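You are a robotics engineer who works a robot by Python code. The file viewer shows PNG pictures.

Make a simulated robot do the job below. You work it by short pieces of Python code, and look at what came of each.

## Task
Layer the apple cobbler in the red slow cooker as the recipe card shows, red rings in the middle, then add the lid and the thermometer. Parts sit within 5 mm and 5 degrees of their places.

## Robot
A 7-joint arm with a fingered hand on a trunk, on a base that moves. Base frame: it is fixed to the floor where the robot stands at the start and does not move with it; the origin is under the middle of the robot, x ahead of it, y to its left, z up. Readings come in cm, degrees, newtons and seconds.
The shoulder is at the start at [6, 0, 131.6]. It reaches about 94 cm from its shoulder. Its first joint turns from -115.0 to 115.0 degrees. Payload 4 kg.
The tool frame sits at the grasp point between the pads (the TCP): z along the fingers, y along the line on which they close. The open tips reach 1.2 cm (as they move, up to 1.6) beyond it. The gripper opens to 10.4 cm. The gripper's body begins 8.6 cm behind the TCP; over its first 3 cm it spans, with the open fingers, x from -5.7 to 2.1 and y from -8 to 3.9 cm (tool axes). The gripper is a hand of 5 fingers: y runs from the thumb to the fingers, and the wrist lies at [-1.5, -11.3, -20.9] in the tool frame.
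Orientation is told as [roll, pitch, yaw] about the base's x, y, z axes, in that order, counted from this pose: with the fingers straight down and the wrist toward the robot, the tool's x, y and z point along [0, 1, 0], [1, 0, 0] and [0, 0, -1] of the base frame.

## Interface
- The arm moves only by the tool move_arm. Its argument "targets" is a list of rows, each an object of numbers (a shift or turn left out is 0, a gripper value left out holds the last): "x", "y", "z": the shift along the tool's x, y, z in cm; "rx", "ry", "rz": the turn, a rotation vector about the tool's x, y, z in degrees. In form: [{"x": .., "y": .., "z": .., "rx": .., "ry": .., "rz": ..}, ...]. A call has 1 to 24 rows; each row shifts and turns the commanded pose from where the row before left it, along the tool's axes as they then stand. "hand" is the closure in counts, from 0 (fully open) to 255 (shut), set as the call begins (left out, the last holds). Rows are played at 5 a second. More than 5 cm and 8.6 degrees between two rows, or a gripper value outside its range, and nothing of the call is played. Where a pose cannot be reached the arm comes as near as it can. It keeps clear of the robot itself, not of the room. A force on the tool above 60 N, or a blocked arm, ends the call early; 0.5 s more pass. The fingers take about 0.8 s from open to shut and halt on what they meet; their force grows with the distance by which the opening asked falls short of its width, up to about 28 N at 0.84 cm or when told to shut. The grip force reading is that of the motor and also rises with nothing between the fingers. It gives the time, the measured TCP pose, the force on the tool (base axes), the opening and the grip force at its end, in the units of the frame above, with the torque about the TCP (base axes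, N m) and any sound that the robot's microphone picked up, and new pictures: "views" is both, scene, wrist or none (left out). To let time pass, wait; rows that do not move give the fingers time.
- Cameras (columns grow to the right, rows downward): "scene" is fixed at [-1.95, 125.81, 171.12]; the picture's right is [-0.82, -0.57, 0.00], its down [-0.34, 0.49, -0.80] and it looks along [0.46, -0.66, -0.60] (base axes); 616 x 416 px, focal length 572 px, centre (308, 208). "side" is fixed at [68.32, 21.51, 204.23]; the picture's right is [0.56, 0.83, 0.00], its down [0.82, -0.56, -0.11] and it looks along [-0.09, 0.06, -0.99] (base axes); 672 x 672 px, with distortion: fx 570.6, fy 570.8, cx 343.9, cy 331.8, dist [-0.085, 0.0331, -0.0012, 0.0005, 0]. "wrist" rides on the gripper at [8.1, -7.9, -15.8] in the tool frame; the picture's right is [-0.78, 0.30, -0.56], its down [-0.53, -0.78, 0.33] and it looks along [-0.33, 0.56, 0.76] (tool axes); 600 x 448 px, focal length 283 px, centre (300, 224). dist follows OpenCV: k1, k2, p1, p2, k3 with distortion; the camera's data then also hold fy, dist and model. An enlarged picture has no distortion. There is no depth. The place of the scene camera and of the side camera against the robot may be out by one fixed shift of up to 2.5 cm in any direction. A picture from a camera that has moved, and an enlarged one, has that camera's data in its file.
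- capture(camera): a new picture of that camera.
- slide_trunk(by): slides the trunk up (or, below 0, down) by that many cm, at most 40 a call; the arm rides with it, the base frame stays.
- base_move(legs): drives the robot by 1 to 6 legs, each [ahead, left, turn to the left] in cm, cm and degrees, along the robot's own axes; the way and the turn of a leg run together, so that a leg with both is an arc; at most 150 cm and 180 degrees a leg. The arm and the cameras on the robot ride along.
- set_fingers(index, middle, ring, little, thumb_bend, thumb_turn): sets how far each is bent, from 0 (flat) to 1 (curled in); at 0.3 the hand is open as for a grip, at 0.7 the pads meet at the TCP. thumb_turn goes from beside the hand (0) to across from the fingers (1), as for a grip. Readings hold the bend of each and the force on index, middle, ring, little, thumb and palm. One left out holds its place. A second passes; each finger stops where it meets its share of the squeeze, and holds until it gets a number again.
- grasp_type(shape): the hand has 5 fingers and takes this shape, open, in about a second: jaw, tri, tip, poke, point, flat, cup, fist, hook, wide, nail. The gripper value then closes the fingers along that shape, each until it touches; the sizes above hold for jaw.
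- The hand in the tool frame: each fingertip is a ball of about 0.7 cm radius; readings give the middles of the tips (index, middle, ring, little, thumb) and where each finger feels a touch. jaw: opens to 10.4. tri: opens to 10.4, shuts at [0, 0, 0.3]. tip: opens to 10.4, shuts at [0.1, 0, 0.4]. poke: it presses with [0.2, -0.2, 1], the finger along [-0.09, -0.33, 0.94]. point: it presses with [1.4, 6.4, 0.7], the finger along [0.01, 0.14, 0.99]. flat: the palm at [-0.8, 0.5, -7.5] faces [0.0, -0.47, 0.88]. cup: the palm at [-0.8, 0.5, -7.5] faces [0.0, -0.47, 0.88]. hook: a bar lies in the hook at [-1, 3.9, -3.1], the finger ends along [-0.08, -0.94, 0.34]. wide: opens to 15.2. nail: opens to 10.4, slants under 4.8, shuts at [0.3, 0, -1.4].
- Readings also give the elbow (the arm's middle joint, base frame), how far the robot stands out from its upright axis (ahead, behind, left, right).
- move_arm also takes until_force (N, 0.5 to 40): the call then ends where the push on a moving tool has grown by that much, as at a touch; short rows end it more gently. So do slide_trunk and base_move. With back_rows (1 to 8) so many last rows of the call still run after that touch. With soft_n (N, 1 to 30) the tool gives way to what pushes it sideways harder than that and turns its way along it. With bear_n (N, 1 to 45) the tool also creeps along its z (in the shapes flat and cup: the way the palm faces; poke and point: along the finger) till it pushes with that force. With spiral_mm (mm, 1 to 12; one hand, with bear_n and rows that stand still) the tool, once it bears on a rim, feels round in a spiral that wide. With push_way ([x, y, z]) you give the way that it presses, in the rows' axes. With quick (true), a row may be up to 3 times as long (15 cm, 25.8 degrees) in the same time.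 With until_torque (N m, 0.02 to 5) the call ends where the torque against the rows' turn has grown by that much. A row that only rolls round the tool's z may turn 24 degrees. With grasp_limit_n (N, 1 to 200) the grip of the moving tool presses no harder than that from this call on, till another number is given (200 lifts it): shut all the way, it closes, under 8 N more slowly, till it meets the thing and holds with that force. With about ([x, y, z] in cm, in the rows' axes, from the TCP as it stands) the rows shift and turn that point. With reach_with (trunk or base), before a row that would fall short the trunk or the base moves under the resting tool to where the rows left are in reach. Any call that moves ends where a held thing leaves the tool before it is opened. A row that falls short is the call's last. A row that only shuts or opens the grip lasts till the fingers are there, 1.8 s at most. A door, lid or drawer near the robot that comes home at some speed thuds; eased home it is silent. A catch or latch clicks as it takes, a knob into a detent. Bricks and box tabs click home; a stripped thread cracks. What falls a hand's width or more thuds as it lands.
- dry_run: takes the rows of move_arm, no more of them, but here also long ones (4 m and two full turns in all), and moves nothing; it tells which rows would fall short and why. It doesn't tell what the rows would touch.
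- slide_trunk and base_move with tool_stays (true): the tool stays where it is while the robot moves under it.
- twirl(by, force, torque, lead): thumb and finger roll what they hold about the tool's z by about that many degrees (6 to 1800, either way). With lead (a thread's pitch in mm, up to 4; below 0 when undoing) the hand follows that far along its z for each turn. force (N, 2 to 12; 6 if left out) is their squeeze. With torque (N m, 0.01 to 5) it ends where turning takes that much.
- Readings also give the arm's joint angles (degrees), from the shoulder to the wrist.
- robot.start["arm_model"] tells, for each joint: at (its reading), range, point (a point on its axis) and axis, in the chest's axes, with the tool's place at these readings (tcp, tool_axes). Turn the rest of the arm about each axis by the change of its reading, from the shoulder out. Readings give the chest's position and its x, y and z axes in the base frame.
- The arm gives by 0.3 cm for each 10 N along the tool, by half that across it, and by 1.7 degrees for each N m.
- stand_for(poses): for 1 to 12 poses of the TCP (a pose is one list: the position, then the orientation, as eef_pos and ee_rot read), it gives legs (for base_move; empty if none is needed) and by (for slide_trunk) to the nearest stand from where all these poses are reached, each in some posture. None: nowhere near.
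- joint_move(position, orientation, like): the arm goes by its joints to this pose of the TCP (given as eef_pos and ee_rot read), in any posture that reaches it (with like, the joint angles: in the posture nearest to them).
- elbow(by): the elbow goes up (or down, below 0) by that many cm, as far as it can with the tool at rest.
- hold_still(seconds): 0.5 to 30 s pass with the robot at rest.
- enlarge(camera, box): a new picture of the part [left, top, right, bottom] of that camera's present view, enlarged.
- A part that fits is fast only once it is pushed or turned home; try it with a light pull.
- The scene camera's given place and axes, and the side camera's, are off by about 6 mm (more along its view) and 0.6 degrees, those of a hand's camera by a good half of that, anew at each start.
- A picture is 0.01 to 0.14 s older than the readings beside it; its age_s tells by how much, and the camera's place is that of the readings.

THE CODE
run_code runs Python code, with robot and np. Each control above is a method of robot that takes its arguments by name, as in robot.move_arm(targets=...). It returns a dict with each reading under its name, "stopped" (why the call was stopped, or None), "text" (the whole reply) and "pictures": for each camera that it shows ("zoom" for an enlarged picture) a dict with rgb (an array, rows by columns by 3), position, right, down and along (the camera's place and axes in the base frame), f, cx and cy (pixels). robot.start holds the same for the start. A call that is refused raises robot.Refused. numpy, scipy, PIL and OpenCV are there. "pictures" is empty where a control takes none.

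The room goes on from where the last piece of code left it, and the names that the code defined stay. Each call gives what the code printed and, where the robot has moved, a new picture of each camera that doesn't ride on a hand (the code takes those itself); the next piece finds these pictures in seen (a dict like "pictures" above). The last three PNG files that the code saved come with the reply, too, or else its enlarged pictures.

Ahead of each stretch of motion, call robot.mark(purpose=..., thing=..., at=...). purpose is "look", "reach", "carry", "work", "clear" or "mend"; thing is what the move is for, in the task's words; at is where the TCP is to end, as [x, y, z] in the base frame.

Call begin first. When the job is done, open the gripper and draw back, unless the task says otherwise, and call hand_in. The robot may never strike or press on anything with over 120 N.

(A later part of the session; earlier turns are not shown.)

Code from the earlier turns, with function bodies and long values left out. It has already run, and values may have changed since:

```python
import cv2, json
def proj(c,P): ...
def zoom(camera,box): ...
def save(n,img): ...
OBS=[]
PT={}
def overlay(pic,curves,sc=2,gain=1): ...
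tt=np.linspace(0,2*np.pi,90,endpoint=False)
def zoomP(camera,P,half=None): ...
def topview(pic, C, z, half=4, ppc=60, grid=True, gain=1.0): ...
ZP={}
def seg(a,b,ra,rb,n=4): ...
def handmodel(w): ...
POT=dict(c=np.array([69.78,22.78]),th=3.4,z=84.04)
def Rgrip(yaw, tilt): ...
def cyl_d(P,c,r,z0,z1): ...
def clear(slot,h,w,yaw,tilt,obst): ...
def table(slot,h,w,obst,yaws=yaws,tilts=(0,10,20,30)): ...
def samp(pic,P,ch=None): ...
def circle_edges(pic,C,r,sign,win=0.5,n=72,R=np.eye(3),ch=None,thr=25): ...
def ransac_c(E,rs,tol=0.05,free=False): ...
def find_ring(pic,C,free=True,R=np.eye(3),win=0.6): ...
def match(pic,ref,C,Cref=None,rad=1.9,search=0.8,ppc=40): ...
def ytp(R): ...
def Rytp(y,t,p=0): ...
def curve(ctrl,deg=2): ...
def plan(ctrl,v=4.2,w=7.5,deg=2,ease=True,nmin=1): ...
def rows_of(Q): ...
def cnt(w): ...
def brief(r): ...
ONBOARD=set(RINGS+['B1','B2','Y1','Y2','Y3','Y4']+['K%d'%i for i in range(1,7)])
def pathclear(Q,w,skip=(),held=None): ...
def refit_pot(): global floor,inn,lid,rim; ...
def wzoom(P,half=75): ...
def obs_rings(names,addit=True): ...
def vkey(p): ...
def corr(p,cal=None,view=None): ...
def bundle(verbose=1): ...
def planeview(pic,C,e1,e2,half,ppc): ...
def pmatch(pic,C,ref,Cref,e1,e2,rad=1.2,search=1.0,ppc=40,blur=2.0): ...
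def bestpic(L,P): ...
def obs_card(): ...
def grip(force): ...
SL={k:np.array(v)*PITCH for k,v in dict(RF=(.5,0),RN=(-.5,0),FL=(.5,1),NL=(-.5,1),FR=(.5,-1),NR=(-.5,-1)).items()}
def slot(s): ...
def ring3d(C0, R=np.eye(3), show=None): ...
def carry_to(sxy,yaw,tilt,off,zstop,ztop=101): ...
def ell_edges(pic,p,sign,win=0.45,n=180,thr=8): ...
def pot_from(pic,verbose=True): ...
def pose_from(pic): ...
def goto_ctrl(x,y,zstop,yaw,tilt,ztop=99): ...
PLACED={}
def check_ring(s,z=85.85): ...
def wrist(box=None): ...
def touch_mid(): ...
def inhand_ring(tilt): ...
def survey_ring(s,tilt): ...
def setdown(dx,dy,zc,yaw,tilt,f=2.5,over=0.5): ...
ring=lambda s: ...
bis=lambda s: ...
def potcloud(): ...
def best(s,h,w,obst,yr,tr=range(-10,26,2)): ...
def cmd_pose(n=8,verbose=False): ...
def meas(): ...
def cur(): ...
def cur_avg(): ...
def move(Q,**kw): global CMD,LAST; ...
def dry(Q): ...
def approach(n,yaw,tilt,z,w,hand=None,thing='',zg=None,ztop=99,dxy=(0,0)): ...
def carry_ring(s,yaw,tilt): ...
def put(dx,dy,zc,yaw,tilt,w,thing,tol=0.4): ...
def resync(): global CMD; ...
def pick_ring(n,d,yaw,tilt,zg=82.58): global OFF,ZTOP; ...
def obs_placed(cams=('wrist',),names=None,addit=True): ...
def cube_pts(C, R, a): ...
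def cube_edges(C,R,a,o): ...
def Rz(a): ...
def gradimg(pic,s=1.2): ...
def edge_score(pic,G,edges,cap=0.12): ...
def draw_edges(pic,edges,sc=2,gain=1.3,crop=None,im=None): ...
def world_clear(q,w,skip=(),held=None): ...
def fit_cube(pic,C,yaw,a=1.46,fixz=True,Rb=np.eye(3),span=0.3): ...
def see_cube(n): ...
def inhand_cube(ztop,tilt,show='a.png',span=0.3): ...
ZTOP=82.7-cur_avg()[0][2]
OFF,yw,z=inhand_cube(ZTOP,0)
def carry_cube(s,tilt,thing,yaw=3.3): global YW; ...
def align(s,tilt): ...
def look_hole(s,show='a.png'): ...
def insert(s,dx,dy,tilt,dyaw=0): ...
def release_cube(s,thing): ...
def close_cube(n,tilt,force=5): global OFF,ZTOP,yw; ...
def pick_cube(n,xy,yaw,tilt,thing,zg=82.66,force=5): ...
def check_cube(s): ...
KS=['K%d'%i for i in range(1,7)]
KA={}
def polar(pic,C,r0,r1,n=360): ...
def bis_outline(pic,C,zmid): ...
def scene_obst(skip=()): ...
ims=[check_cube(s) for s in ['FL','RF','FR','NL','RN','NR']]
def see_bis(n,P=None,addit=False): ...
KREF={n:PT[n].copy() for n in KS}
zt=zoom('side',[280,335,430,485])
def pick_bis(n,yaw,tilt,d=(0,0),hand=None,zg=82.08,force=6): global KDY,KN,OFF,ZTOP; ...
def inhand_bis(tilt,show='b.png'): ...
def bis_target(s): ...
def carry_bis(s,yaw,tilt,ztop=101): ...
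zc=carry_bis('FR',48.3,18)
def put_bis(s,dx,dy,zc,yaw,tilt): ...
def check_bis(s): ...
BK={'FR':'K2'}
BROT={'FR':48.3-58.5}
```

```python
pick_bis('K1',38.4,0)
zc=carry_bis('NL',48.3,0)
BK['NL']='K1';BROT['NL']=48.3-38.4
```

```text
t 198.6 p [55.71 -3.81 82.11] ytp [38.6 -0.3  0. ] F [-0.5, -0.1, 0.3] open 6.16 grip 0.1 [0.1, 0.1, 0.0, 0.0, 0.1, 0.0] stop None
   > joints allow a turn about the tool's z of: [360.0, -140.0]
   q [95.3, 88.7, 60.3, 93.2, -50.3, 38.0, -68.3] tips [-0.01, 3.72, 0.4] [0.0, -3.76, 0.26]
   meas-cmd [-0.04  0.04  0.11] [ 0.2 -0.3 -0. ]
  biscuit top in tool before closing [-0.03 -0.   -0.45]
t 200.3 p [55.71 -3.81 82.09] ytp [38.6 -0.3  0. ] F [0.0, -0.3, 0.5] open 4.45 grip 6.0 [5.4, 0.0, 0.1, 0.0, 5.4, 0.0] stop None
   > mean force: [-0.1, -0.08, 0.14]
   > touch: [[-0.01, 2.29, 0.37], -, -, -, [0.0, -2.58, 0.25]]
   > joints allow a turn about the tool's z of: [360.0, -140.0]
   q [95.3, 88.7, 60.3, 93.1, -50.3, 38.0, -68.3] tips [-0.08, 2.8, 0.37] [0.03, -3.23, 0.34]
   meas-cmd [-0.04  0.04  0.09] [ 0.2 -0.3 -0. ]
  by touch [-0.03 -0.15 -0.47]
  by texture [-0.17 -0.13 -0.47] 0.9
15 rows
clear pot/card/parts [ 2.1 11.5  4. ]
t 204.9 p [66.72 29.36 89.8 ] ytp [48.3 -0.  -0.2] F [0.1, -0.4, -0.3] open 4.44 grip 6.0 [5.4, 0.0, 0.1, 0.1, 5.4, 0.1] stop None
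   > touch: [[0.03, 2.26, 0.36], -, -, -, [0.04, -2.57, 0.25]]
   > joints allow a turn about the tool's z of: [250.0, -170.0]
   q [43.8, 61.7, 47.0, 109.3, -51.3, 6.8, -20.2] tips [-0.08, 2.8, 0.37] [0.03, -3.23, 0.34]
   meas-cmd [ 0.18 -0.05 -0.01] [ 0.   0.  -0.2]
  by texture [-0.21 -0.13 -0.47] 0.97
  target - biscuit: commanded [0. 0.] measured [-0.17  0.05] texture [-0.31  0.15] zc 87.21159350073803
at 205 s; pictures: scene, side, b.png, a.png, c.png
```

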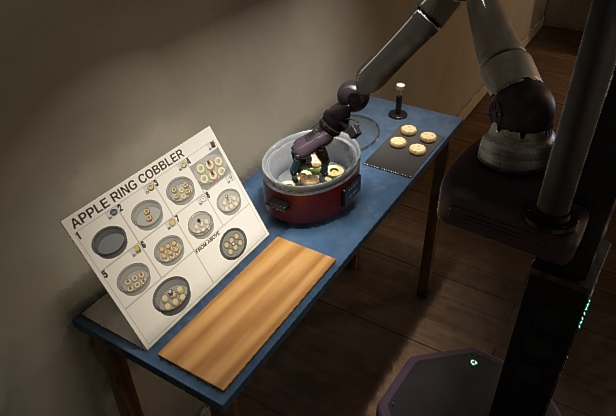

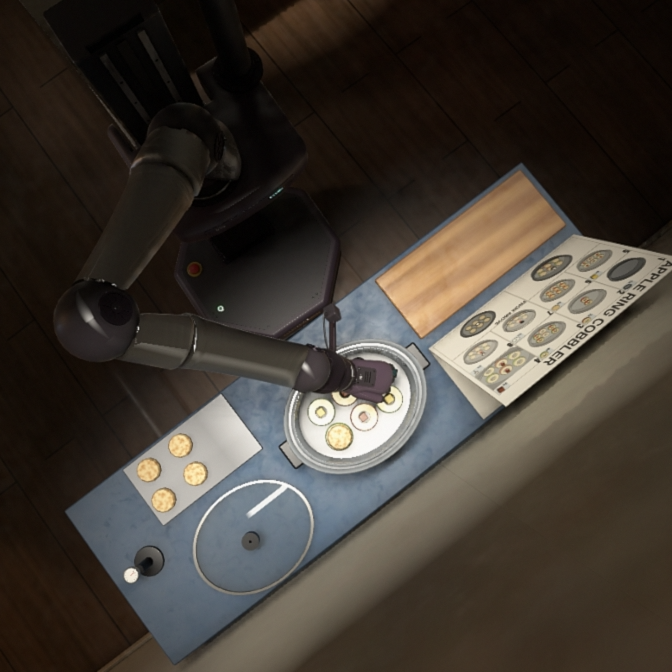

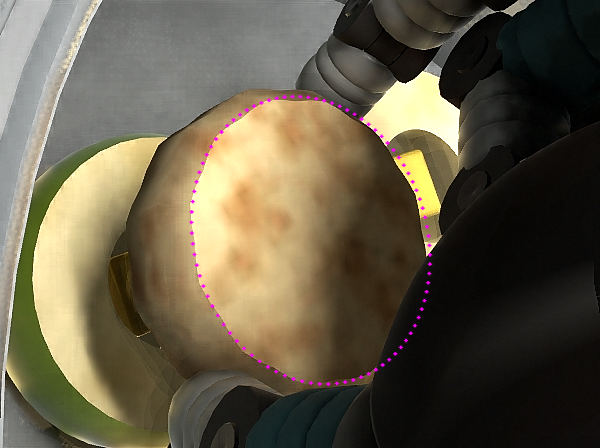

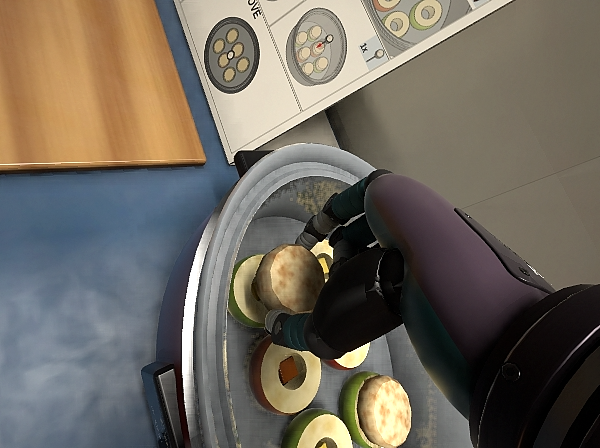

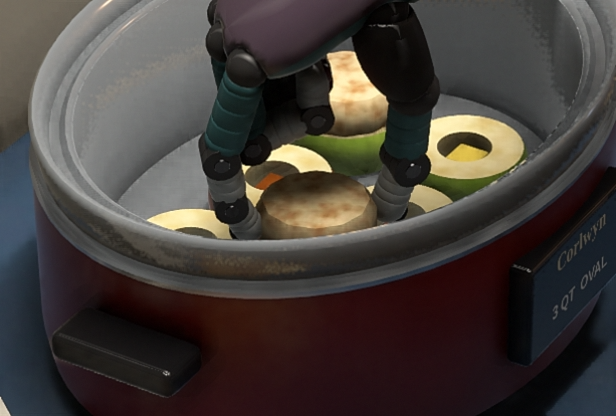

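```python
OFF[0]=-0.13
put_bis('NL',-0.08,0.06,zc,48.3,0)
approach('K4',46.1,0,85.5,6,thing='biscuit',zg=82.1,ztop=100)
save('a.png',check_bis('NL'));resync();o=see_bis('K4')
pick_bis('K4',46.1,0)
zc=carry_bis('RF',48.3,0)
BK['RF']='K4';BROT['RF']=48.3-46.1
```

```text
t 207.3 p [66.56 29.42 87.13] ytp [48.3 -0.  -0.2] F [0.5, 0.1, 1.4] open 4.44 grip 5.9 [5.4, 0.1, 0.0, 0.0, 5.7, 0.0] stop stopped in row 10: the force on the tool changed by as much as was asked; the commanded pose now lies on the row's line, as far along as the tool got
   > touch: [[-0.08, 2.22, 0.42], -, -, -, [0.01, -2.56, 0.3]]
   > joints allow a turn about the tool's z of: [80.0, -170.0]
   > stopped in row 10: the force on the tool changed by as much as was asked; the commanded pose now lies on the row's line, as far along as the tool got
   q [40.7, 63.7, 42.4, 108.4, -51.9, 2.7, -20.1] tips [-0.08, 2.8, 0.37] [0.03, -3.23, 0.34]
   meas-cmd [ 0.06 -0.12  0.05] [-0.03 -0.04  0.05]
  target - biscuit [-0.05  0.07] z 87.11488853011639 87.21159350073803
t 208.8 p [66.56 29.42 87.13] ytp [48.3 -0.  -0.2] F [0.5, -0.2, 0.3] open 6.05 grip 0.0 [0.0, 0.1, 0.0, 0.0, 0.0, 0.1] stop None
   > mean force: [0.13, 0.14, 0.26]
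   > joints allow a turn about the tool's z of: [80.0, -170.0]
   q [40.7, 63.7, 42.4, 108.4, -51.9, 2.7, -20.1] tips [0.03, 3.68, 0.42] [0.04, -3.79, 0.32]
   meas-cmd [ 0.06 -0.12  0.05] [-0.03 -0.04  0.05]
16 rows
clear pot/card/parts [ 1.9 10.9  2. ]
t 212.6 p [ 63.01 -13.17  85.21] ytp [46.3 -0.2 -0.2] F [-0.2, -0.7, 0.7] open 6.05 grip 0.2 [0.0, 0.0, 0.0, 0.0, 0.0, 0.0] stop None
   > joints allow a turn about the tool's z of: [260.0, -90.0]
   q [82.1, 92.3, 69.1, 62.1, -42.3, 61.0, -84.2] tips [0.03, 3.68, 0.42] [0.04, -3.79, 0.32]
   meas-cmd [-0.01 -0.24 -0.29] [ 0.2 -0.2 -0.2]
NL biscuit err [-0.09  0.07] off ring [-0.04  0.08] flute turn 1.0 0.98
  resync [ 0.01 -0.02  0.02] [-0.02  0.02 -0.  ] meas-cmd [ 0.02 -0.26 -0.33]
K4 by wrist [ 0.02 -0.1   0.  ] 0.41
t 214.5 p [ 63.08 -12.89  82.07] ytp [46.3 -0.2 -0.2] F [0.1, 0.6, 1.0] open 6.05 grip 0.1 [0.1, 0.0, 0.0, 0.0, 0.0, 0.0] stop None
   > joints allow a turn about the tool's z of: [260.0, -90.0]
   q [81.1, 95.1, 67.7, 60.1, -42.6, 59.4, -86.3] tips [0.03, 3.68, 0.42] [0.04, -3.79, 0.32]
   meas-cmd [ 0.   -0.14 -0.21] [ 0.2 -0.2 -0.2]
  biscuit top in tool before closing [ 0.03 -0.02 -0.41]
t 216.0 p [ 63.09 -12.9   82.08] ytp [46.3 -0.2 -0.2] F [0.5, -0.5, 0.4] open 4.41 grip 6.0 [5.9, 0.1, 0.1, 0.0, 6.0, 0.0] stop None
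   > mean force: [0.09, 0.17, 0.21]
   > touch: [[-0.04, 2.43, 0.29], -, -, -, [0.14, -2.61, 0.23]]
   > joints allow a turn about the tool's z of: [260.0, -90.0]
   q [81.1, 95.1, 67.7, 60.1, -42.6, 59.4, -86.2] tips [-0.04, 2.89, 0.38] [0.04, -3.21, 0.33]
   meas-cmd [ 0.01 -0.15 -0.2 ] [ 0.2 -0.2 -0.2]
  by touch [ 0.05 -0.09 -0.4 ]
  by texture [ 0.06 -0.11 -0.4 ] 0.93
16 rows
clear pot/card/parts [ 3.1 15.8  2.4]
t 220.2 p [73.23 23.17 89.6 ] ytp [48.4 -0.1 -0. ] F [0.3, 0.3, 0.3] open 4.47 grip 6.6 [6.0, 0.0, 0.0, 0.0, 6.1, 0.0] stop None
   > touch: [[-0.07, 2.37, 0.44], -, -, -, [0.17, -2.5, 0.29]]
   > joints allow a turn about the tool's z of: [240.0, -150.0]
   q [51.6, 74.2, 57.9, 93.4, -49.2, 24.0, -35.3] tips [-0.04, 2.89, 0.38] [-0.05, -3.13, 0.27]
   meas-cmd [-0.06 -0.14 -0.28] [ 0.1 -0.1  0. ]
  by texture [ 0.03 -0.07 -0.4 ] 0.98
  target - biscuit: commanded [ 0. -0.] measured [0.08 0.1 ] texture [0.06 0.1 ] zc 87.27752539246517
at 220 s; pictures: scene, side, b.png, a.png, c.png
```

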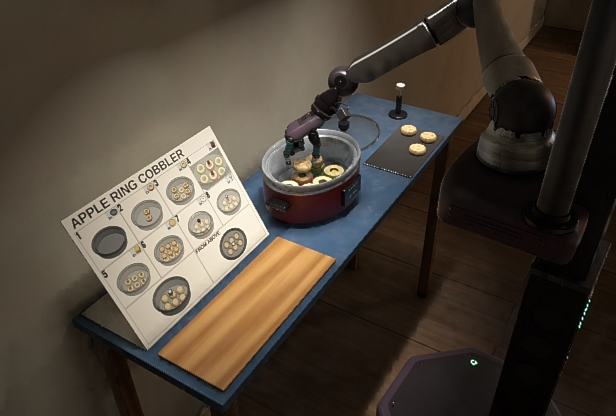

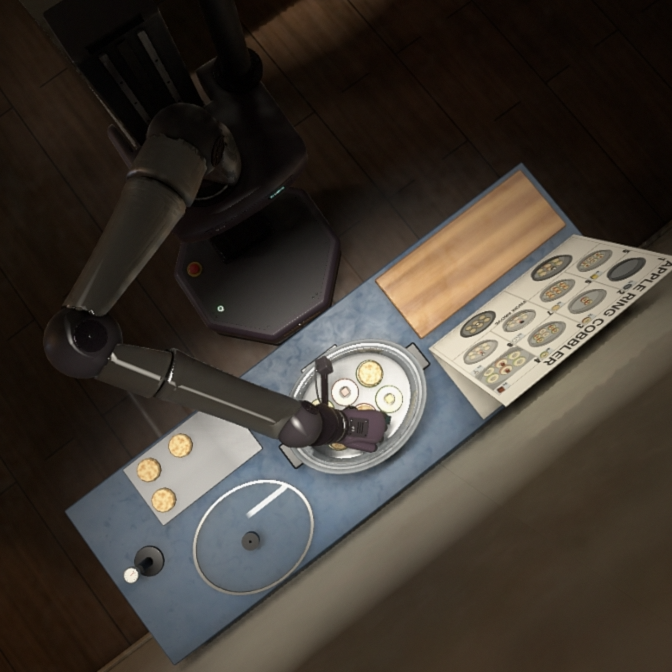

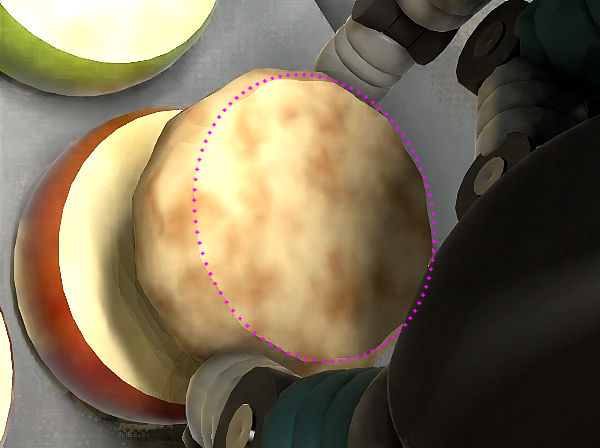

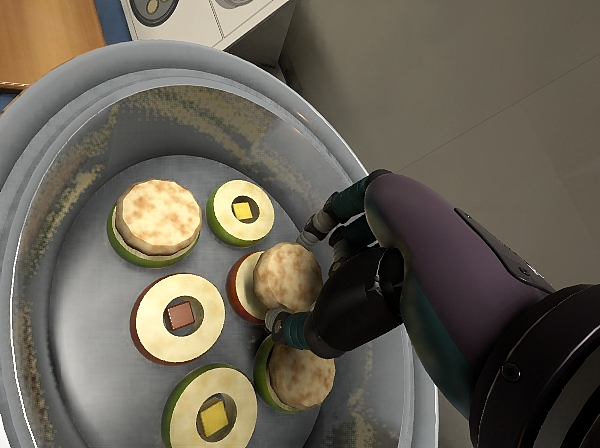

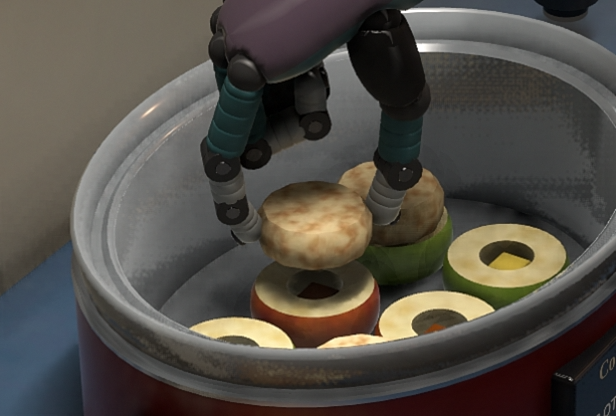

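```python
put_bis('RF',0.02,0.02,zc,48.3,0)
print([(t,np.round(clear('NR',3.05,6.1,-45,t,[bis(k) for k in ('FR','RF','NL')]),1)) for t in (8,12,16,20)])
print([(y,world_clear(np.array([*PT['K3'][:2],82.05,y,14,0]),6.1,['K3'])) for y in (-41.5,-11.5,18.5)])
approach('K3',-41.5,14,85.5,6,thing='biscuit',zg=82.1,ztop=100)
save('a.png',np.hstack([check_bis('RF'),check_bis('FR')]));resync();o=see_bis('K3')
```

```text
t 222.5 p [73.36 23.2  87.22] ytp [48.4 -0.1 -0. ] F [-0.4, 0.3, 0.0] open 4.47 grip 6.3 [6.0, 0.0, 0.0, 0.1, 5.9, 0.1] stop stopped in row 9: the force on the tool changed by as much as was asked; the commanded pose now lies on the row's line, as far along as the tool got
   > touch: [[0.07, 2.49, 0.4], -, -, -, [0.09, -2.57, 0.27]]
   > joints allow a turn about the tool's z of: [240.0, -150.0]
   > stopped in row 9: the force on the tool changed by as much as was asked; the commanded pose now lies on the row's line, as far along as the tool got
   q [50.6, 76.5, 56.0, 92.2, -49.9, 22.3, -36.2] tips [-0.04, 2.89, 0.38] [-0.05, -3.13, 0.27]
   meas-cmd [ 0.09 -0.14  0.01] [ 0.07 -0.08  0.  ]
  target - biscuit [-0.08  0.14] z 87.23988152541423 87.27752539246517
t 224.0 p [73.35 23.2  87.23] ytp [48.4 -0.1 -0. ] F [0.6, -0.3, -0.1] open 6.01 grip 0.0 [0.0, 0.1, 0.0, 0.1, 0.0, 0.0] stop None
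   > mean force: [0.0, 0.11, 0.2]
   > joints allow a turn about the tool's z of: [240.0, -150.0]
   q [50.7, 76.6, 56.0, 92.2, -49.9, 22.3, -36.2] tips [-0.02, 3.63, 0.35] [-0.03, -3.83, 0.33]
   meas-cmd [ 0.08 -0.14  0.02] [ 0.07 -0.08  0.  ]
[(8, array([0.9, 1. ])), (12, array([1.3, 0.9])), (16, array([1.8, 0.8])), (20, array([2.2, 0.7]))]
[(-41.5, array([ 6.7, 42.1,  3.1])), (-11.5, array([12. , 45.6,  4.7])), (18.5, array([15.4, 51.9,  4.7]))]
17 rows
clear pot/card/parts [ 2.2 15.6  2. ]
t 228.1 p [ 56.4  -12.48  85.85] ytp [-41.35  13.9    0.21] F [-1.0, 0.6, 0.0] open 6.01 grip 0.0 [0.0, 0.0, 0.0, 0.0, 0.0, 0.0] stop None
   > joints allow a turn about the tool's z of: [190.0, -30.0]
   q [21.6, 58.0, -24.3, 107.0, -5.9, -17.9, 14.3] tips [-0.02, 3.63, 0.35] [-0.03, -3.83, 0.33]
   meas-cmd [ 0.14 -0.13  0.35] [ 0.15 -0.1   0.21]
RF biscuit err [-0.05 -0.08] off ring [ 0.08 -0.11] flute turn -1.0 0.99
FR biscuit err [-0.04  0.  ] off ring [0.02 0.11] flute turn -0.0 0.95
  resync [-0.    0.01  0.04] [-0.01 -0.04 -0.05] meas-cmd [ 0.09 -0.05  0.27]
K3 by wrist [-0.08  0.25  0.  ] 0.93
at 228 s; pictures: scene, side, a.png
```

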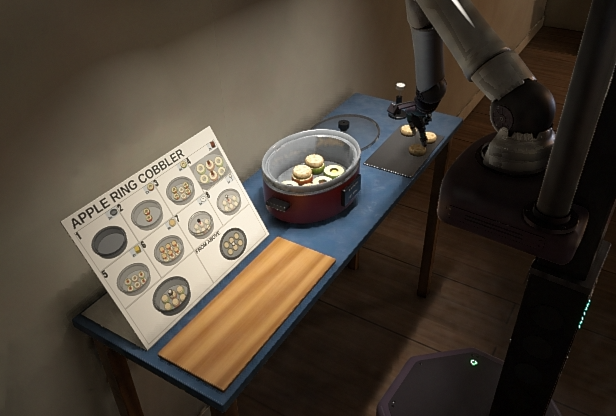

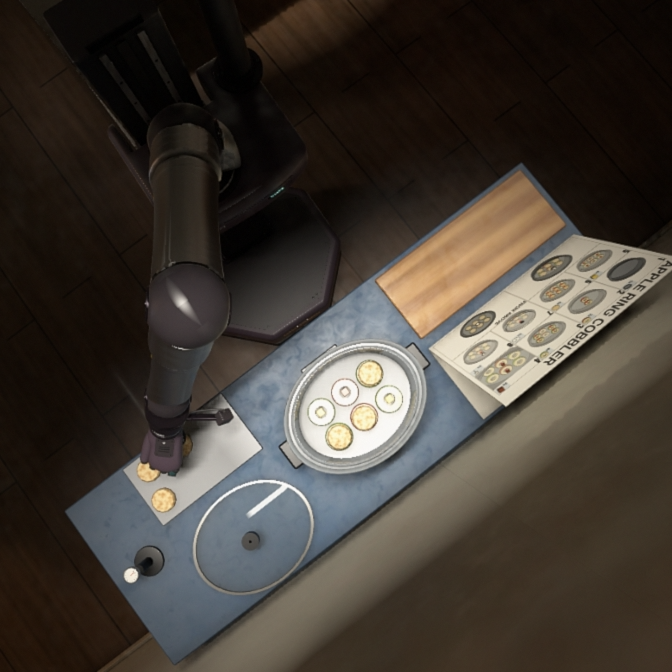

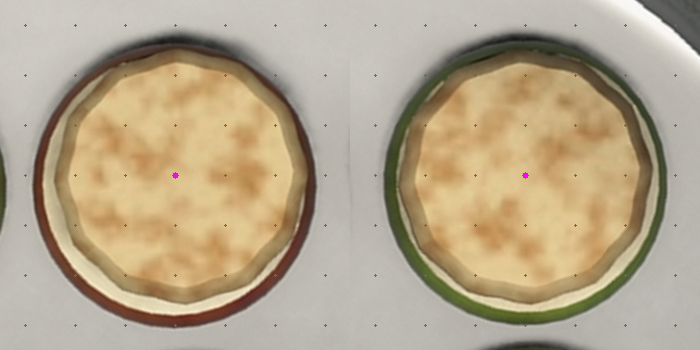

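```python
pick_bis('K3',-41.5,14,d=(-0.03,0.1))
zc=carry_bis('NR',-41.7,14)
BK['NR']='K3';BROT['NR']=-0.2
```

```text
t 229.5 p [ 56.32 -12.18  82.03] ytp [-41.35  13.9    0.21] F [0.5, 0.2, -0.5] open 6.01 grip 0.1 [0.0, 0.0, 0.0, 0.1, 0.0, 0.1] stop None
   > joints allow a turn about the tool's z of: [190.0, -30.0]
   q [21.1, 64.4, -24.1, 104.7, -3.3, -21.3, 14.8] tips [-0.02, 3.63, 0.35] [-0.03, -3.83, 0.33]
   meas-cmd [-0.01  0.06  0.12] [ 0.15 -0.1   0.21]
  biscuit top in tool before closing [-0.29 -0.08 -0.45]
t 230.8 p [ 56.31 -12.19  82.02] ytp [-41.35  13.9    0.21] F [-0.9, 0.3, 0.6] open 4.4 grip 5.8 [5.3, 0.1, 0.0, 0.0, 5.2, 0.0] stop None
   > mean force: [-0.06, -0.3, 0.04]
   > touch: [[-0.06, 2.32, 0.34], -, -, -, [0.01, -2.64, 0.25]]
   > joints allow a turn about the tool's z of: [190.0, -30.0]
   q [21.1, 64.4, -24.1, 104.7, -3.3, -21.3, 14.8] tips [-0.01, 2.64, 0.41] [-0.06, -3.2, 0.33]
   meas-cmd [-0.02  0.05  0.11] [ 0.15 -0.1   0.21]
  by touch [-0.28 -0.16 -0.47]
  by texture [-0.29 -0.21 -0.46] 0.98
15 rows
clear pot/card/parts [ 2.4 14.5  4. ]
t 235.1 p [67.35 16.53 90.08] ytp [-41.87  14.1    0.1 ] F [-1.3, -0.8, 0.4] open 4.4 grip 5.5 [6.4, 0.0, 0.0, 0.0, 6.3, 0.0] stop None
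   > touch: [[-0.03, 2.24, 0.3], -, -, -, [0.0, -2.69, 0.21]]
   > joints allow a turn about the tool's z of: [160.0, -240.0]
   q [-40.7, 62.3, -47.2, 107.2, 14.0, 10.5, 41.3] tips [-0.01, 2.64, 0.41] [-0.06, -3.2, 0.33]
   meas-cmd [-0.16 -0.03  0.32] [-0.17  0.1   0.1 ]
  by texture [-0.28 -0.2  -0.47] 0.96
  target - biscuit: commanded [-0. -0.] measured [0.11 0.02] texture [ 0.14 -0.01] zc 87.15999885557507
at 235 s; pictures: scene, side, b.png, a.png, c.png
```

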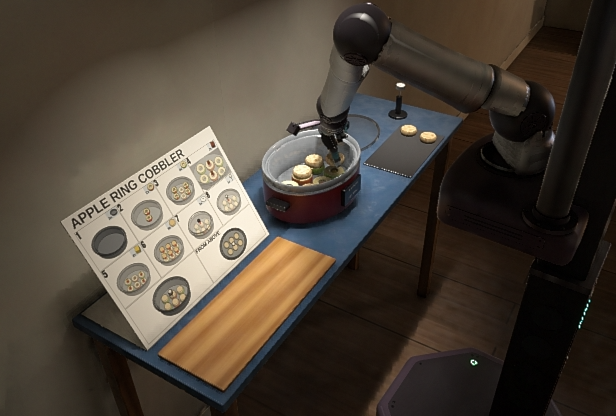

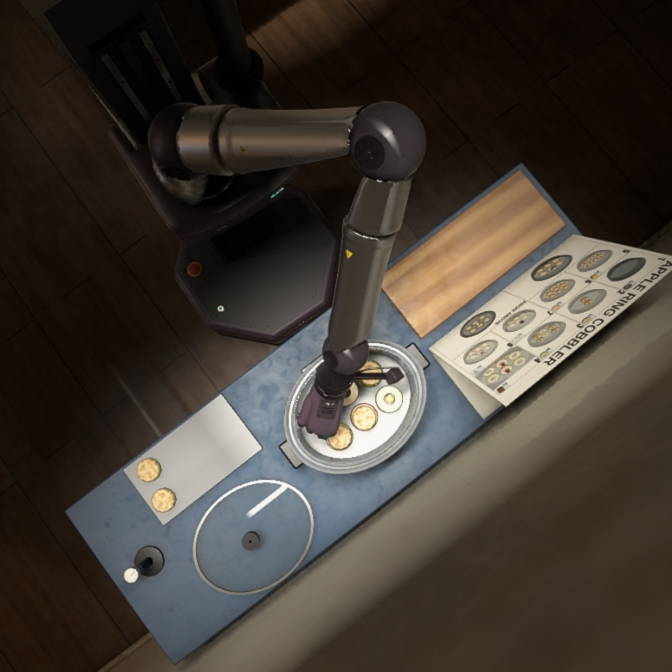

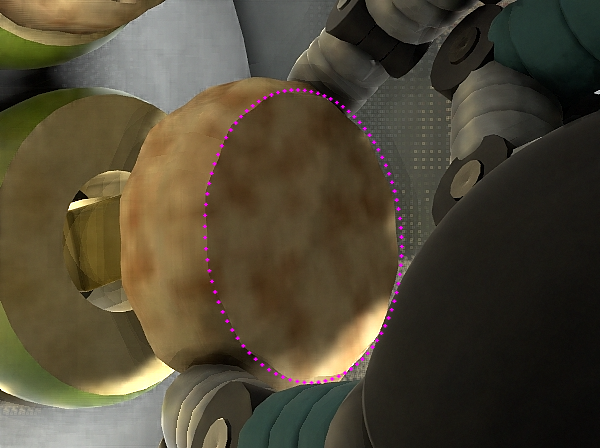

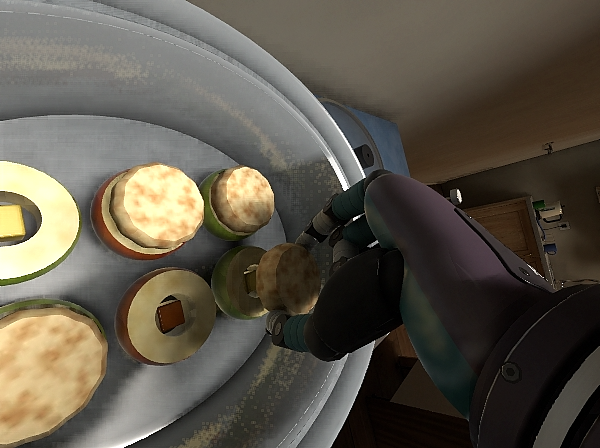

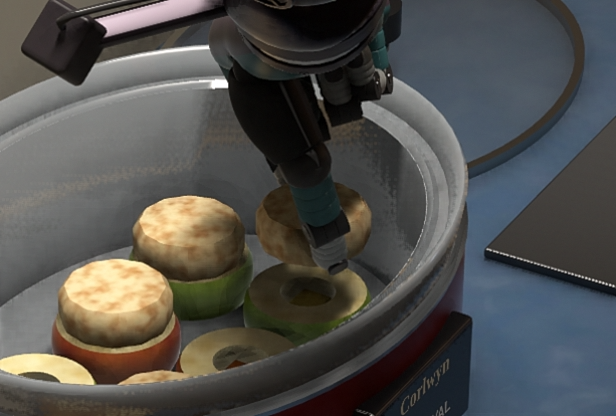

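```python
put_bis('NR',0.0,0.0,zc,-41.7,14)
print(world_clear(np.array([*PT['K6'][:2],82.05,-49.4,0,0]),6.1,['K6']))
approach('K6',-49.4,0,85.5,6,thing='biscuit',zg=82.1,ztop=100)
im1=np.hstack([check_bis('NR'),check_bis('FR')]);resync();o=see_bis('K6');o=see_bis('K5')
pick_bis('K6',-49.4,0,d=(-0.02,0.06))
zc=carry_bis('RN',-41.7,0)
BK['RN']='K6';BROT['RN']=7.7
save('b.png',im1)
```

```text
t 237.4 p [67.6  16.51 87.13] ytp [-41.87  14.2    0.1 ] F [0.4, -0.1, 0.3] open 4.26 grip 5.9 [6.1, 0.0, 0.0, 0.0, 5.9, 0.0] stop stopped in row 9: the force on the tool changed by as much as was asked; the commanded pose now lies on the row's line, as far along as the tool got
   > touch: [[-0.1, 2.32, 0.38], -, -, -, [-0.05, -2.64, 0.31]]
   > joints allow a turn about the tool's z of: [160.0, -240.0]
   > stopped in row 9: the force on the tool changed by as much as was asked; the commanded pose now lies on the row's line, as far along as the tool got
   q [-39.6, 66.3, -45.3, 105.6, 15.3, 8.5, 42.6] tips [-0.13, 2.66, 0.41] [-0.06, -3.2, 0.33]
   meas-cmd [ 0.09 -0.05 -0.07] [-0.14  0.16  0.03]
  target - biscuit [-0.08  0.05] z 87.14994735797073 87.15999885557507
t 238.8 p [67.6  16.53 87.14] ytp [-41.87  14.2    0.1 ] F [-0.5, -0.4, -0.5] open 6.13 grip 0.0 [0.0, 0.0, 0.0, 0.0, 0.1, 0.0] stop None
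   > mean force: [-0.26, -0.18, -0.03]
   > joints allow a turn about the tool's z of: [160.0, -240.0]
   q [-39.6, 66.3, -45.3, 105.6, 15.3, 8.5, 42.6] tips [0.03, 3.67, 0.35] [0.01, -3.77, 0.3]
   meas-cmd [ 0.09 -0.03 -0.06] [-0.14  0.16  0.03]
[13.4 52.4  1.6]
15 rows
clear pot/card/parts [ 2.1 14.   2. ]
t 243.2 p [ 64.03 -21.41  85.36] ytp [-49.4  -0.1  -0.2] F [-0.1, 0.0, 0.3] open 6.13 grip 0.1 [0.0, 0.1, 0.0, 0.0, 0.0, 0.1] stop None
   > joints allow a turn about the tool's z of: [120.0, -110.0]
   q [46.3, 63.2, -1.7, 81.8, 1.7, -2.2, 0.8] tips [0.03, 3.67, 0.35] [0.01, -3.77, 0.3]
   meas-cmd [ 0.21  0.19 -0.14] [ 0.  -0.1 -0.2]
NR biscuit err [-0.    0.05] off ring [-0.1  -0.05] flute turn -1.0 0.99
FR biscuit err [-0.04  0.  ] off ring [0.02 0.11] flute turn -0.0 0.94
  resync [ 0.01  0.   -0.02] [ 0.03 -0.05 -0.04] meas-cmd [ 0.3   0.23 -0.04]
K6 by wrist [0.17 0.07 0.  ] 0.25
K5 by wrist [0.17 0.1  0.  ] 0.45
t 244.4 p [ 63.75 -21.63  82.16] ytp [-49.4  -0.1  -0.1] F [-0.6, 0.2, 1.2] open 6.13 grip 0.0 [0.0, 0.0, 0.1, 0.0, 0.0, 0.0] stop None
   > joints allow a turn about the tool's z of: [110.0, -100.0]
   q [46.9, 67.7, -1.3, 79.5, 1.5, -4.3, 0.7] tips [0.03, 3.67, 0.35] [0.01, -3.77, 0.3]
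   meas-cmd [0.   0.08 0.06] [ 0.  -0.1 -0.1]
  biscuit top in tool before closing [ 0.03 -0.02 -0.38]
t 246.1 p [ 63.75 -21.62  82.15] ytp [-49.4  -0.1  -0.1] F [-0.2, -0.1, -0.1] open 4.25 grip 5.9 [6.0, 0.0, 0.0, 0.0, 5.9, 0.0] stop None
   > mean force: [-0.13, -0.16, 0.12]
   > touch: [[-0.03, 2.39, 0.39], -, -, -, [-0.06, -2.73, 0.33]]
   > joints allow a turn about the tool's z of: [110.0, -100.0]
   q [46.9, 67.8, -1.4, 79.5, 1.5, -4.4, 0.7] tips [-0.09, 2.81, 0.43] [-0.01, -3.26, 0.3]
   meas-cmd [0.   0.09 0.05] [ 0.  -0.1 -0.1]
  by touch [ 0.02 -0.17 -0.39]
  by texture [ 0.02 -0.21 -0.39] 0.94
17 rows
clear pot/card/parts [ 3.3 15.4  2.5]
t 251.0 p [66.74 22.85 90.2 ] ytp [-41.8   0.2   0.1] F [0.3, -0.1, -0.3] open 4.49 grip 6.1 [5.8, 0.1, 0.1, 0.1, 6.0, 0.0] stop None
   > touch: [[0.12, 2.21, 0.35], -, -, -, [-0.07, -2.72, 0.31]]
   > joints allow a turn about the tool's z of: [170.0, -70.0]
   q [-41.8, 55.1, -40.4, 114.6, 21.9, -0.9, 41.1] tips [0.16, 2.7, 0.39] [0.06, -3.34, 0.19]
   meas-cmd [-0.17  0.08  0.31] [-0.1  0.2  0.1]
  by texture [ 0.1  -0.26 -0.39] 0.9
  target - biscuit: commanded [-0.  0.] measured [ 0.09 -0.13] texture [ 0.11 -0.25] zc 87.28647858138538
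at 251 s; pictures: scene, side, a.png, c.png, b.png
```

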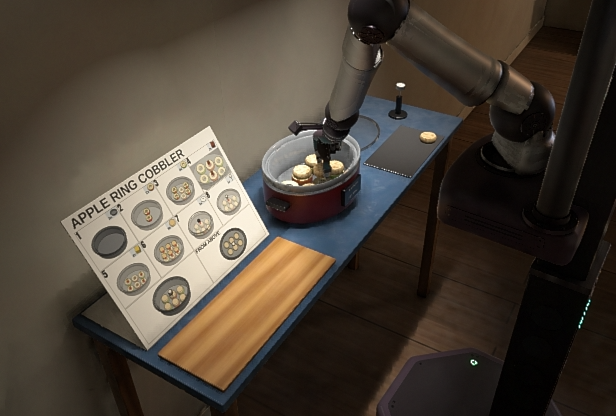

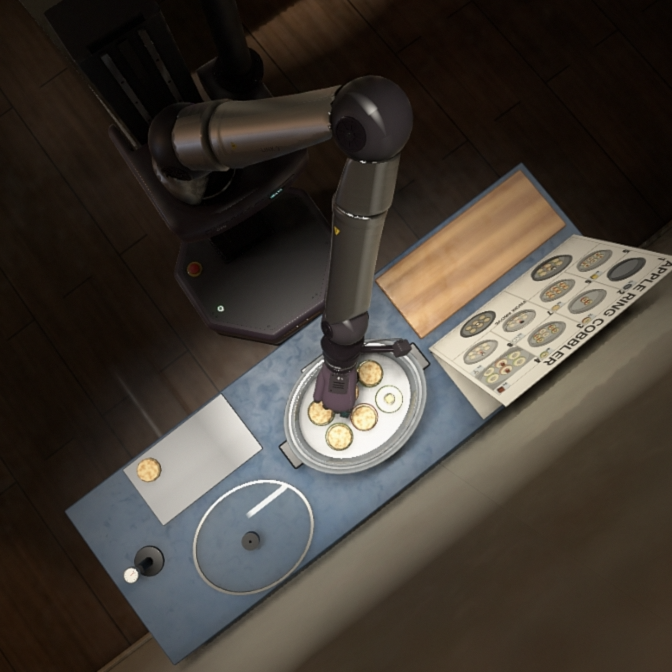

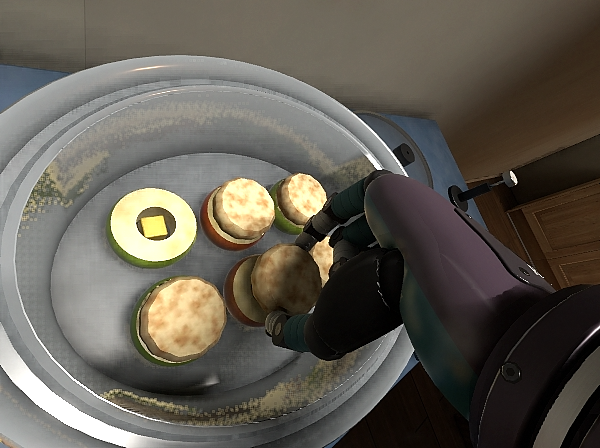

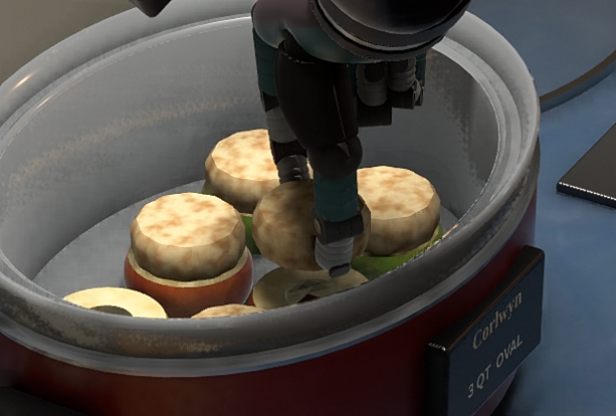

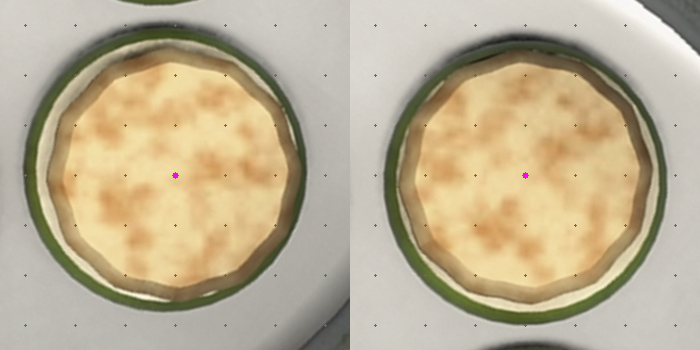

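```python
OFF[:2]=[0.1,-0.25]
put_bis('RN',0.0,-0.1,zc,-41.7,0)
approach('K5',-51.2,4,85.5,6,thing='biscuit',zg=82.1,ztop=100)
im1=np.hstack([check_bis('RN'),check_bis('NR'),check_bis('NL')]);resync();o=see_bis('K5')
pick_bis('K5',-51.2,4,d=(0,0.05))
zc=carry_bis('FL',-41.7,4)
BK['FL']='K5';BROT['FL']=9.5
save('b.png',im1)
```

```text
t 253.3 p [66.94 22.82 87.26] ytp [-41.9   0.1  -0. ] F [-0.9, -0.2, 1.0] open 4.39 grip 5.5 [5.8, 0.1, 0.0, 0.1, 5.7, 0.0] stop stopped in row 9: the force on the tool changed by as much as was asked; the commanded pose now lies on the row's line, as far along as the tool got
   > touch: [[0.04, 2.3, 0.39], -, -, -, [0.02, -2.73, 0.35]]
   > joints allow a turn about the tool's z of: [170.0, -360.0]
   > stopped in row 9: the force on the tool changed by as much as was asked; the commanded pose now lies on the row's line, as far along as the tool got
   q [-39.6, 59.2, -37.4, 113.0, 22.9, -4.0, 41.9] tips [0.01, 2.73, 0.36] [-0.02, -3.23, 0.27]
   meas-cmd [0.03 0.14 0.05] [-0.21  0.08 -0.01]
  target - biscuit [-0.04 -0.14] z 87.30474034545131 87.28647858138538
t 254.8 p [66.94 22.83 87.26] ytp [-41.8   0.1   0.1] F [0.2, 1.3, -0.6] open 5.97 grip 0.1 [0.0, 0.0, 0.1, 0.1, 0.0, 0.0] stop None
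   > mean force: [0.03, -0.14, 0.19]
   > joints allow a turn about the tool's z of: [170.0, -360.0]
   q [-39.6, 59.2, -37.4, 113.0, 22.9, -4.0, 41.9] tips [-0.03, 3.69, 0.44] [-0.1, -3.73, 0.27]
   meas-cmd [0.03 0.15 0.05] [-0.11  0.08  0.09]
17 rows
clear pot/card/parts [ 2.9 14.8  2. ]
t 258.9 p [ 56.52 -20.95  85.54] ytp [-51.19   4.     0.2 ] F [0.8, 0.6, 0.0] open 5.97 grip 0.1 [0.0, 0.0, 0.1, 0.1, 0.1, 0.1] stop None
   > joints allow a turn about the tool's z of: [170.0, -170.0]
   q [46.4, 59.0, -6.7, 93.6, -4.6, -9.2, 6.5] tips [-0.03, 3.69, 0.44] [-0.1, -3.73, 0.27]
   meas-cmd [-0.27 -0.13  0.04] [0.01 0.   0.2 ]
RN biscuit err [-0.04 -0.  ] off ring [ 0.11 -0.01] flute turn 2.0 0.99
NR biscuit err [-0.    0.05] off ring [-0.1  -0.05] flute turn -1.0 0.99
NL biscuit err [-0.09  0.07] off ring [-0.04  0.08] flute turn 1.0 0.97
  resync [-0.02  0.04  0.  ] [-0.    0.02  0.04] meas-cmd [-0.17 -0.15  0.  ]
K5 by wrist [0.1  0.02 0.  ] 0.31
t 260.9 p [ 56.83 -20.95  82.07] ytp [-51.28   4.     0.3 ] F [0.0, -0.2, 0.3] open 5.97 grip 0.1 [0.0, 0.0, 0.0, 0.0, 0.0, 0.0] stop None
   > joints allow a turn about the tool's z of: [160.0, -150.0]
   q [45.7, 64.2, -7.3, 90.9, -3.6, -11.6, 6.9] tips [-0.03, 3.69, 0.44] [-0.1, -3.73, 0.27]
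   meas-cmd [-0.11 -0.18 -0.01] [-0.08 -0.    0.3 ]
  biscuit top in tool before closing [-0.02 -0.11 -0.38]
t 262.4 p [ 56.83 -20.79  82.04] ytp [-51.28   4.     0.3 ] F [0.3, 0.5, -0.1] open 4.33 grip 6.0 [5.6, 0.0, 0.0, 0.0, 5.8, 0.1] stop None
   > mean force: [-0.05, -0.13, 0.0]
   > touch: [[0.03, 2.44, 0.47], -, -, -, [-0.03, -2.58, 0.25]]
   > joints allow a turn about the tool's z of: [160.0, -150.0]
   q [45.6, 64.1, -7.4, 91.1, -3.5, -11.7, 6.9] tips [0.01, 2.78, 0.4] [-0.04, -3.17, 0.27]
   meas-cmd [-0.11 -0.02 -0.04] [-0.08 -0.    0.3 ]
  by touch [-0.09 -0.07 -0.47]
  by texture [ 0.02 -0.17 -0.48] 0.94
19 rows
clear pot/card/parts [2.1 6.6 9. ]
t 267.3 p [72.61 29.6  90.09] ytp [-41.48   4.     0.3 ] F [0.3, -0.2, 0.1] open 4.23 grip 5.9 [5.5, 0.0, 0.1, 0.0, 5.5, 0.0] stop None
   > touch: [[0.0, 2.5, 0.39], -, -, -, [-0.02, -2.54, 0.39]]
   > joints allow a turn about the tool's z of: [140.0, -250.0]
   q [-50.5, 64.5, -47.0, 97.8, 19.0, 17.5, 52.1] tips [0.01, 2.78, 0.4] [0.03, -3.04, 0.27]
   meas-cmd [-0.48  0.01  0.3 ] [0.2  0.02 0.36]
  by texture [ 0.06 -0.18 -0.48] 0.98
  target - biscuit: commanded [-0.03  0.03] measured [ 0.43 -0.06] texture [ 0.41 -0.24] zc 87.20380260883013
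at 267 s; pictures: scene, side, a.png, c.png, b.png
```

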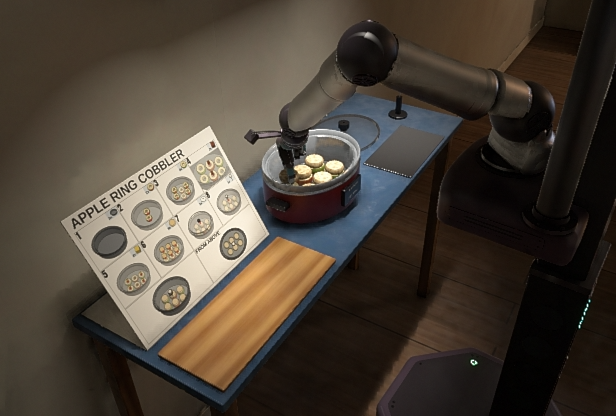

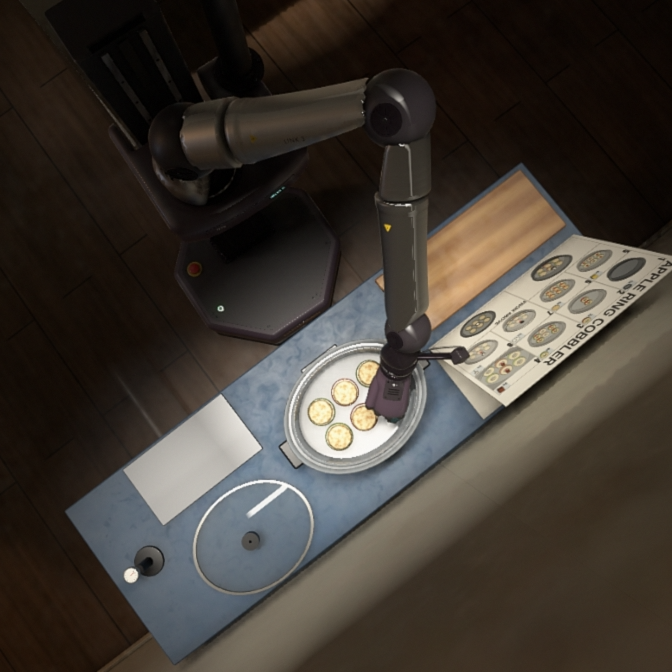

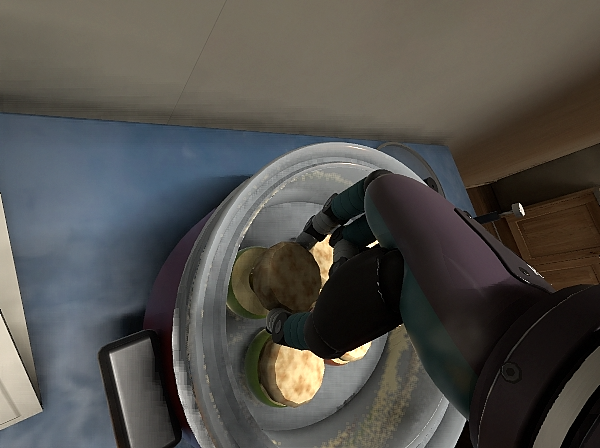

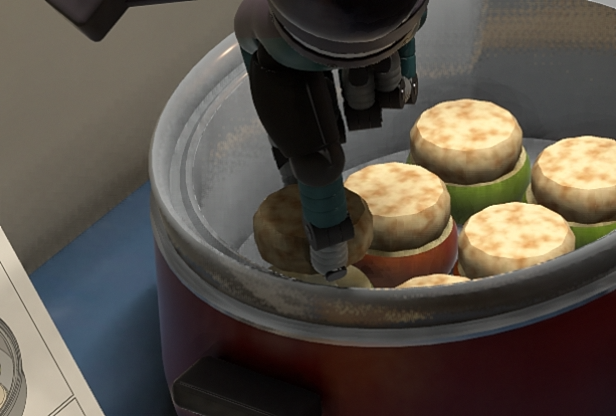

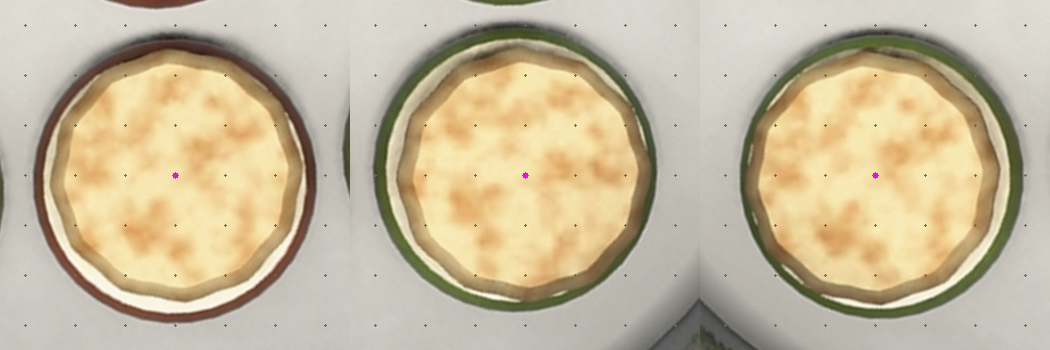

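```python
OFF[:2]=[0.0,-0.13]
put_bis('FL',-0.01,-0.07,zc,-41.7,4)
x,y=PT['knob'][:2];Q=plan(goto_ctrl(x,y,88.5,-25,0,100));print(len(Q));pathclear(Q,6,skip=['lid']);assert dry(Q)
robot.mark(purpose="reach",thing="lid",at=[float(x),float(y),84.1])
move(Q)
ims=[check_bis(s) for s in ['FL','RF','FR','NL','RN','NR']]
zt=zoom('side',[280,335,430,485]);zt['kind']='side';save('a.png',zt['rgb'])
zs=zoomP('scene',[70,23,88]);save('b.png',cv2.resize(zs['rgb'],None,fx=2,fy=2))
resync()
z=wzoom(PT['knob'],70);save('c.png',overlay(z,[PT['knob']+r_*np.c_[np.cos(tt),np.sin(tt),0*tt] for r_ in (0.29,1.78)],2,gain=2))
```

```text
t 269.6 p [73.21 29.55 87.23] ytp [-41.49   4.     0.2 ] F [-0.4, 0.3, 0.7] open 4.22 grip 5.6 [6.0, 0.0, 0.0, 0.0, 5.7, 0.0] stop stopped in row 9: the force on the tool changed by as much as was asked; the commanded pose now lies on the row's line, as far along as the tool got
   > touch: [[0.05, 2.4, 0.43], -, -, -, [-0.01, -2.56, 0.27]]
   > joints allow a turn about the tool's z of: [140.0, -240.0]
   > stopped in row 9: the force on the tool changed by as much as was asked; the commanded pose now lies on the row's line, as far along as the tool got
   q [-49.2, 68.2, -45.5, 95.8, 19.9, 15.9, 53.2] tips [0.01, 2.78, 0.4] [0.03, -3.04, 0.27]
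   meas-cmd [0.17 0.04 0.07] [ 0.21 -0.01  0.15]
  target - biscuit [-0.14 -0.05] z 87.25270239116641 87.20380260883013
t 271.0 p [73.2  29.55 87.22] ytp [-41.48   4.     0.3 ] F [-0.7, 0.2, 0.9] open 6.06 grip 0.2 [0.0, 0.1, 0.1, 0.0, 0.1, 0.0] stop None
   > mean force: [-0.06, 0.31, 0.22]
   > joints allow a turn about the tool's z of: [140.0, -240.0]
   q [-49.2, 68.2, -45.4, 95.9, 19.9, 15.9, 53.2] tips [0.03, 3.66, 0.34] [-0.02, -3.86, 0.32]
   meas-cmd [0.16 0.04 0.06] [ 0.22 -0.01  0.25]
15
clear pot/card/parts [1.8 5.9 9. ]
t 275.2 p [ 81.02 -10.29  88.65] ytp [-25.1  -0.1   0.1] F [-0.1, -0.7, 0.1] open 6.06 grip 0.1 [0.0, 0.0, 0.0, 0.0, 0.0, 0.0] stop None
   > joints allow a turn about the tool's z of: [90.0, -70.0]
   q [34.7, 66.8, 5.0, 65.4, 5.2, 11.3, -13.9] tips [0.06, 3.67, 0.34] [-0.02, -3.86, 0.32]
   meas-cmd [0.1  0.05 0.15] [-0.1 -0.1  0.1]
FL biscuit err [0.14 0.01] off ring [-0.02  0.07] flute turn -0.0 0.92
RF biscuit err [-0.05 -0.08] off ring [ 0.08 -0.11] flute turn -1.0 0.99
FR biscuit err [-0.04  0.  ] off ring [0.02 0.11] flute turn -0.0 0.93
NL biscuit err [-0.09  0.07] off ring [-0.04  0.08] flute turn 1.0 0.97
RN biscuit err [-0.04 -0.  ] off ring [ 0.11 -0.01] flute turn 2.0 0.99
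NR biscuit err [-0.    0.05] off ring [-0.1  -0.05] flute turn -1.0 0.99
  resync [ 0.01 -0.01  0.01] [-0.01 -0.06  0.  ] meas-cmd [0.08 0.13 0.16]
at 275 s; pictures: scene, side, a.png, b.png, c.png
```

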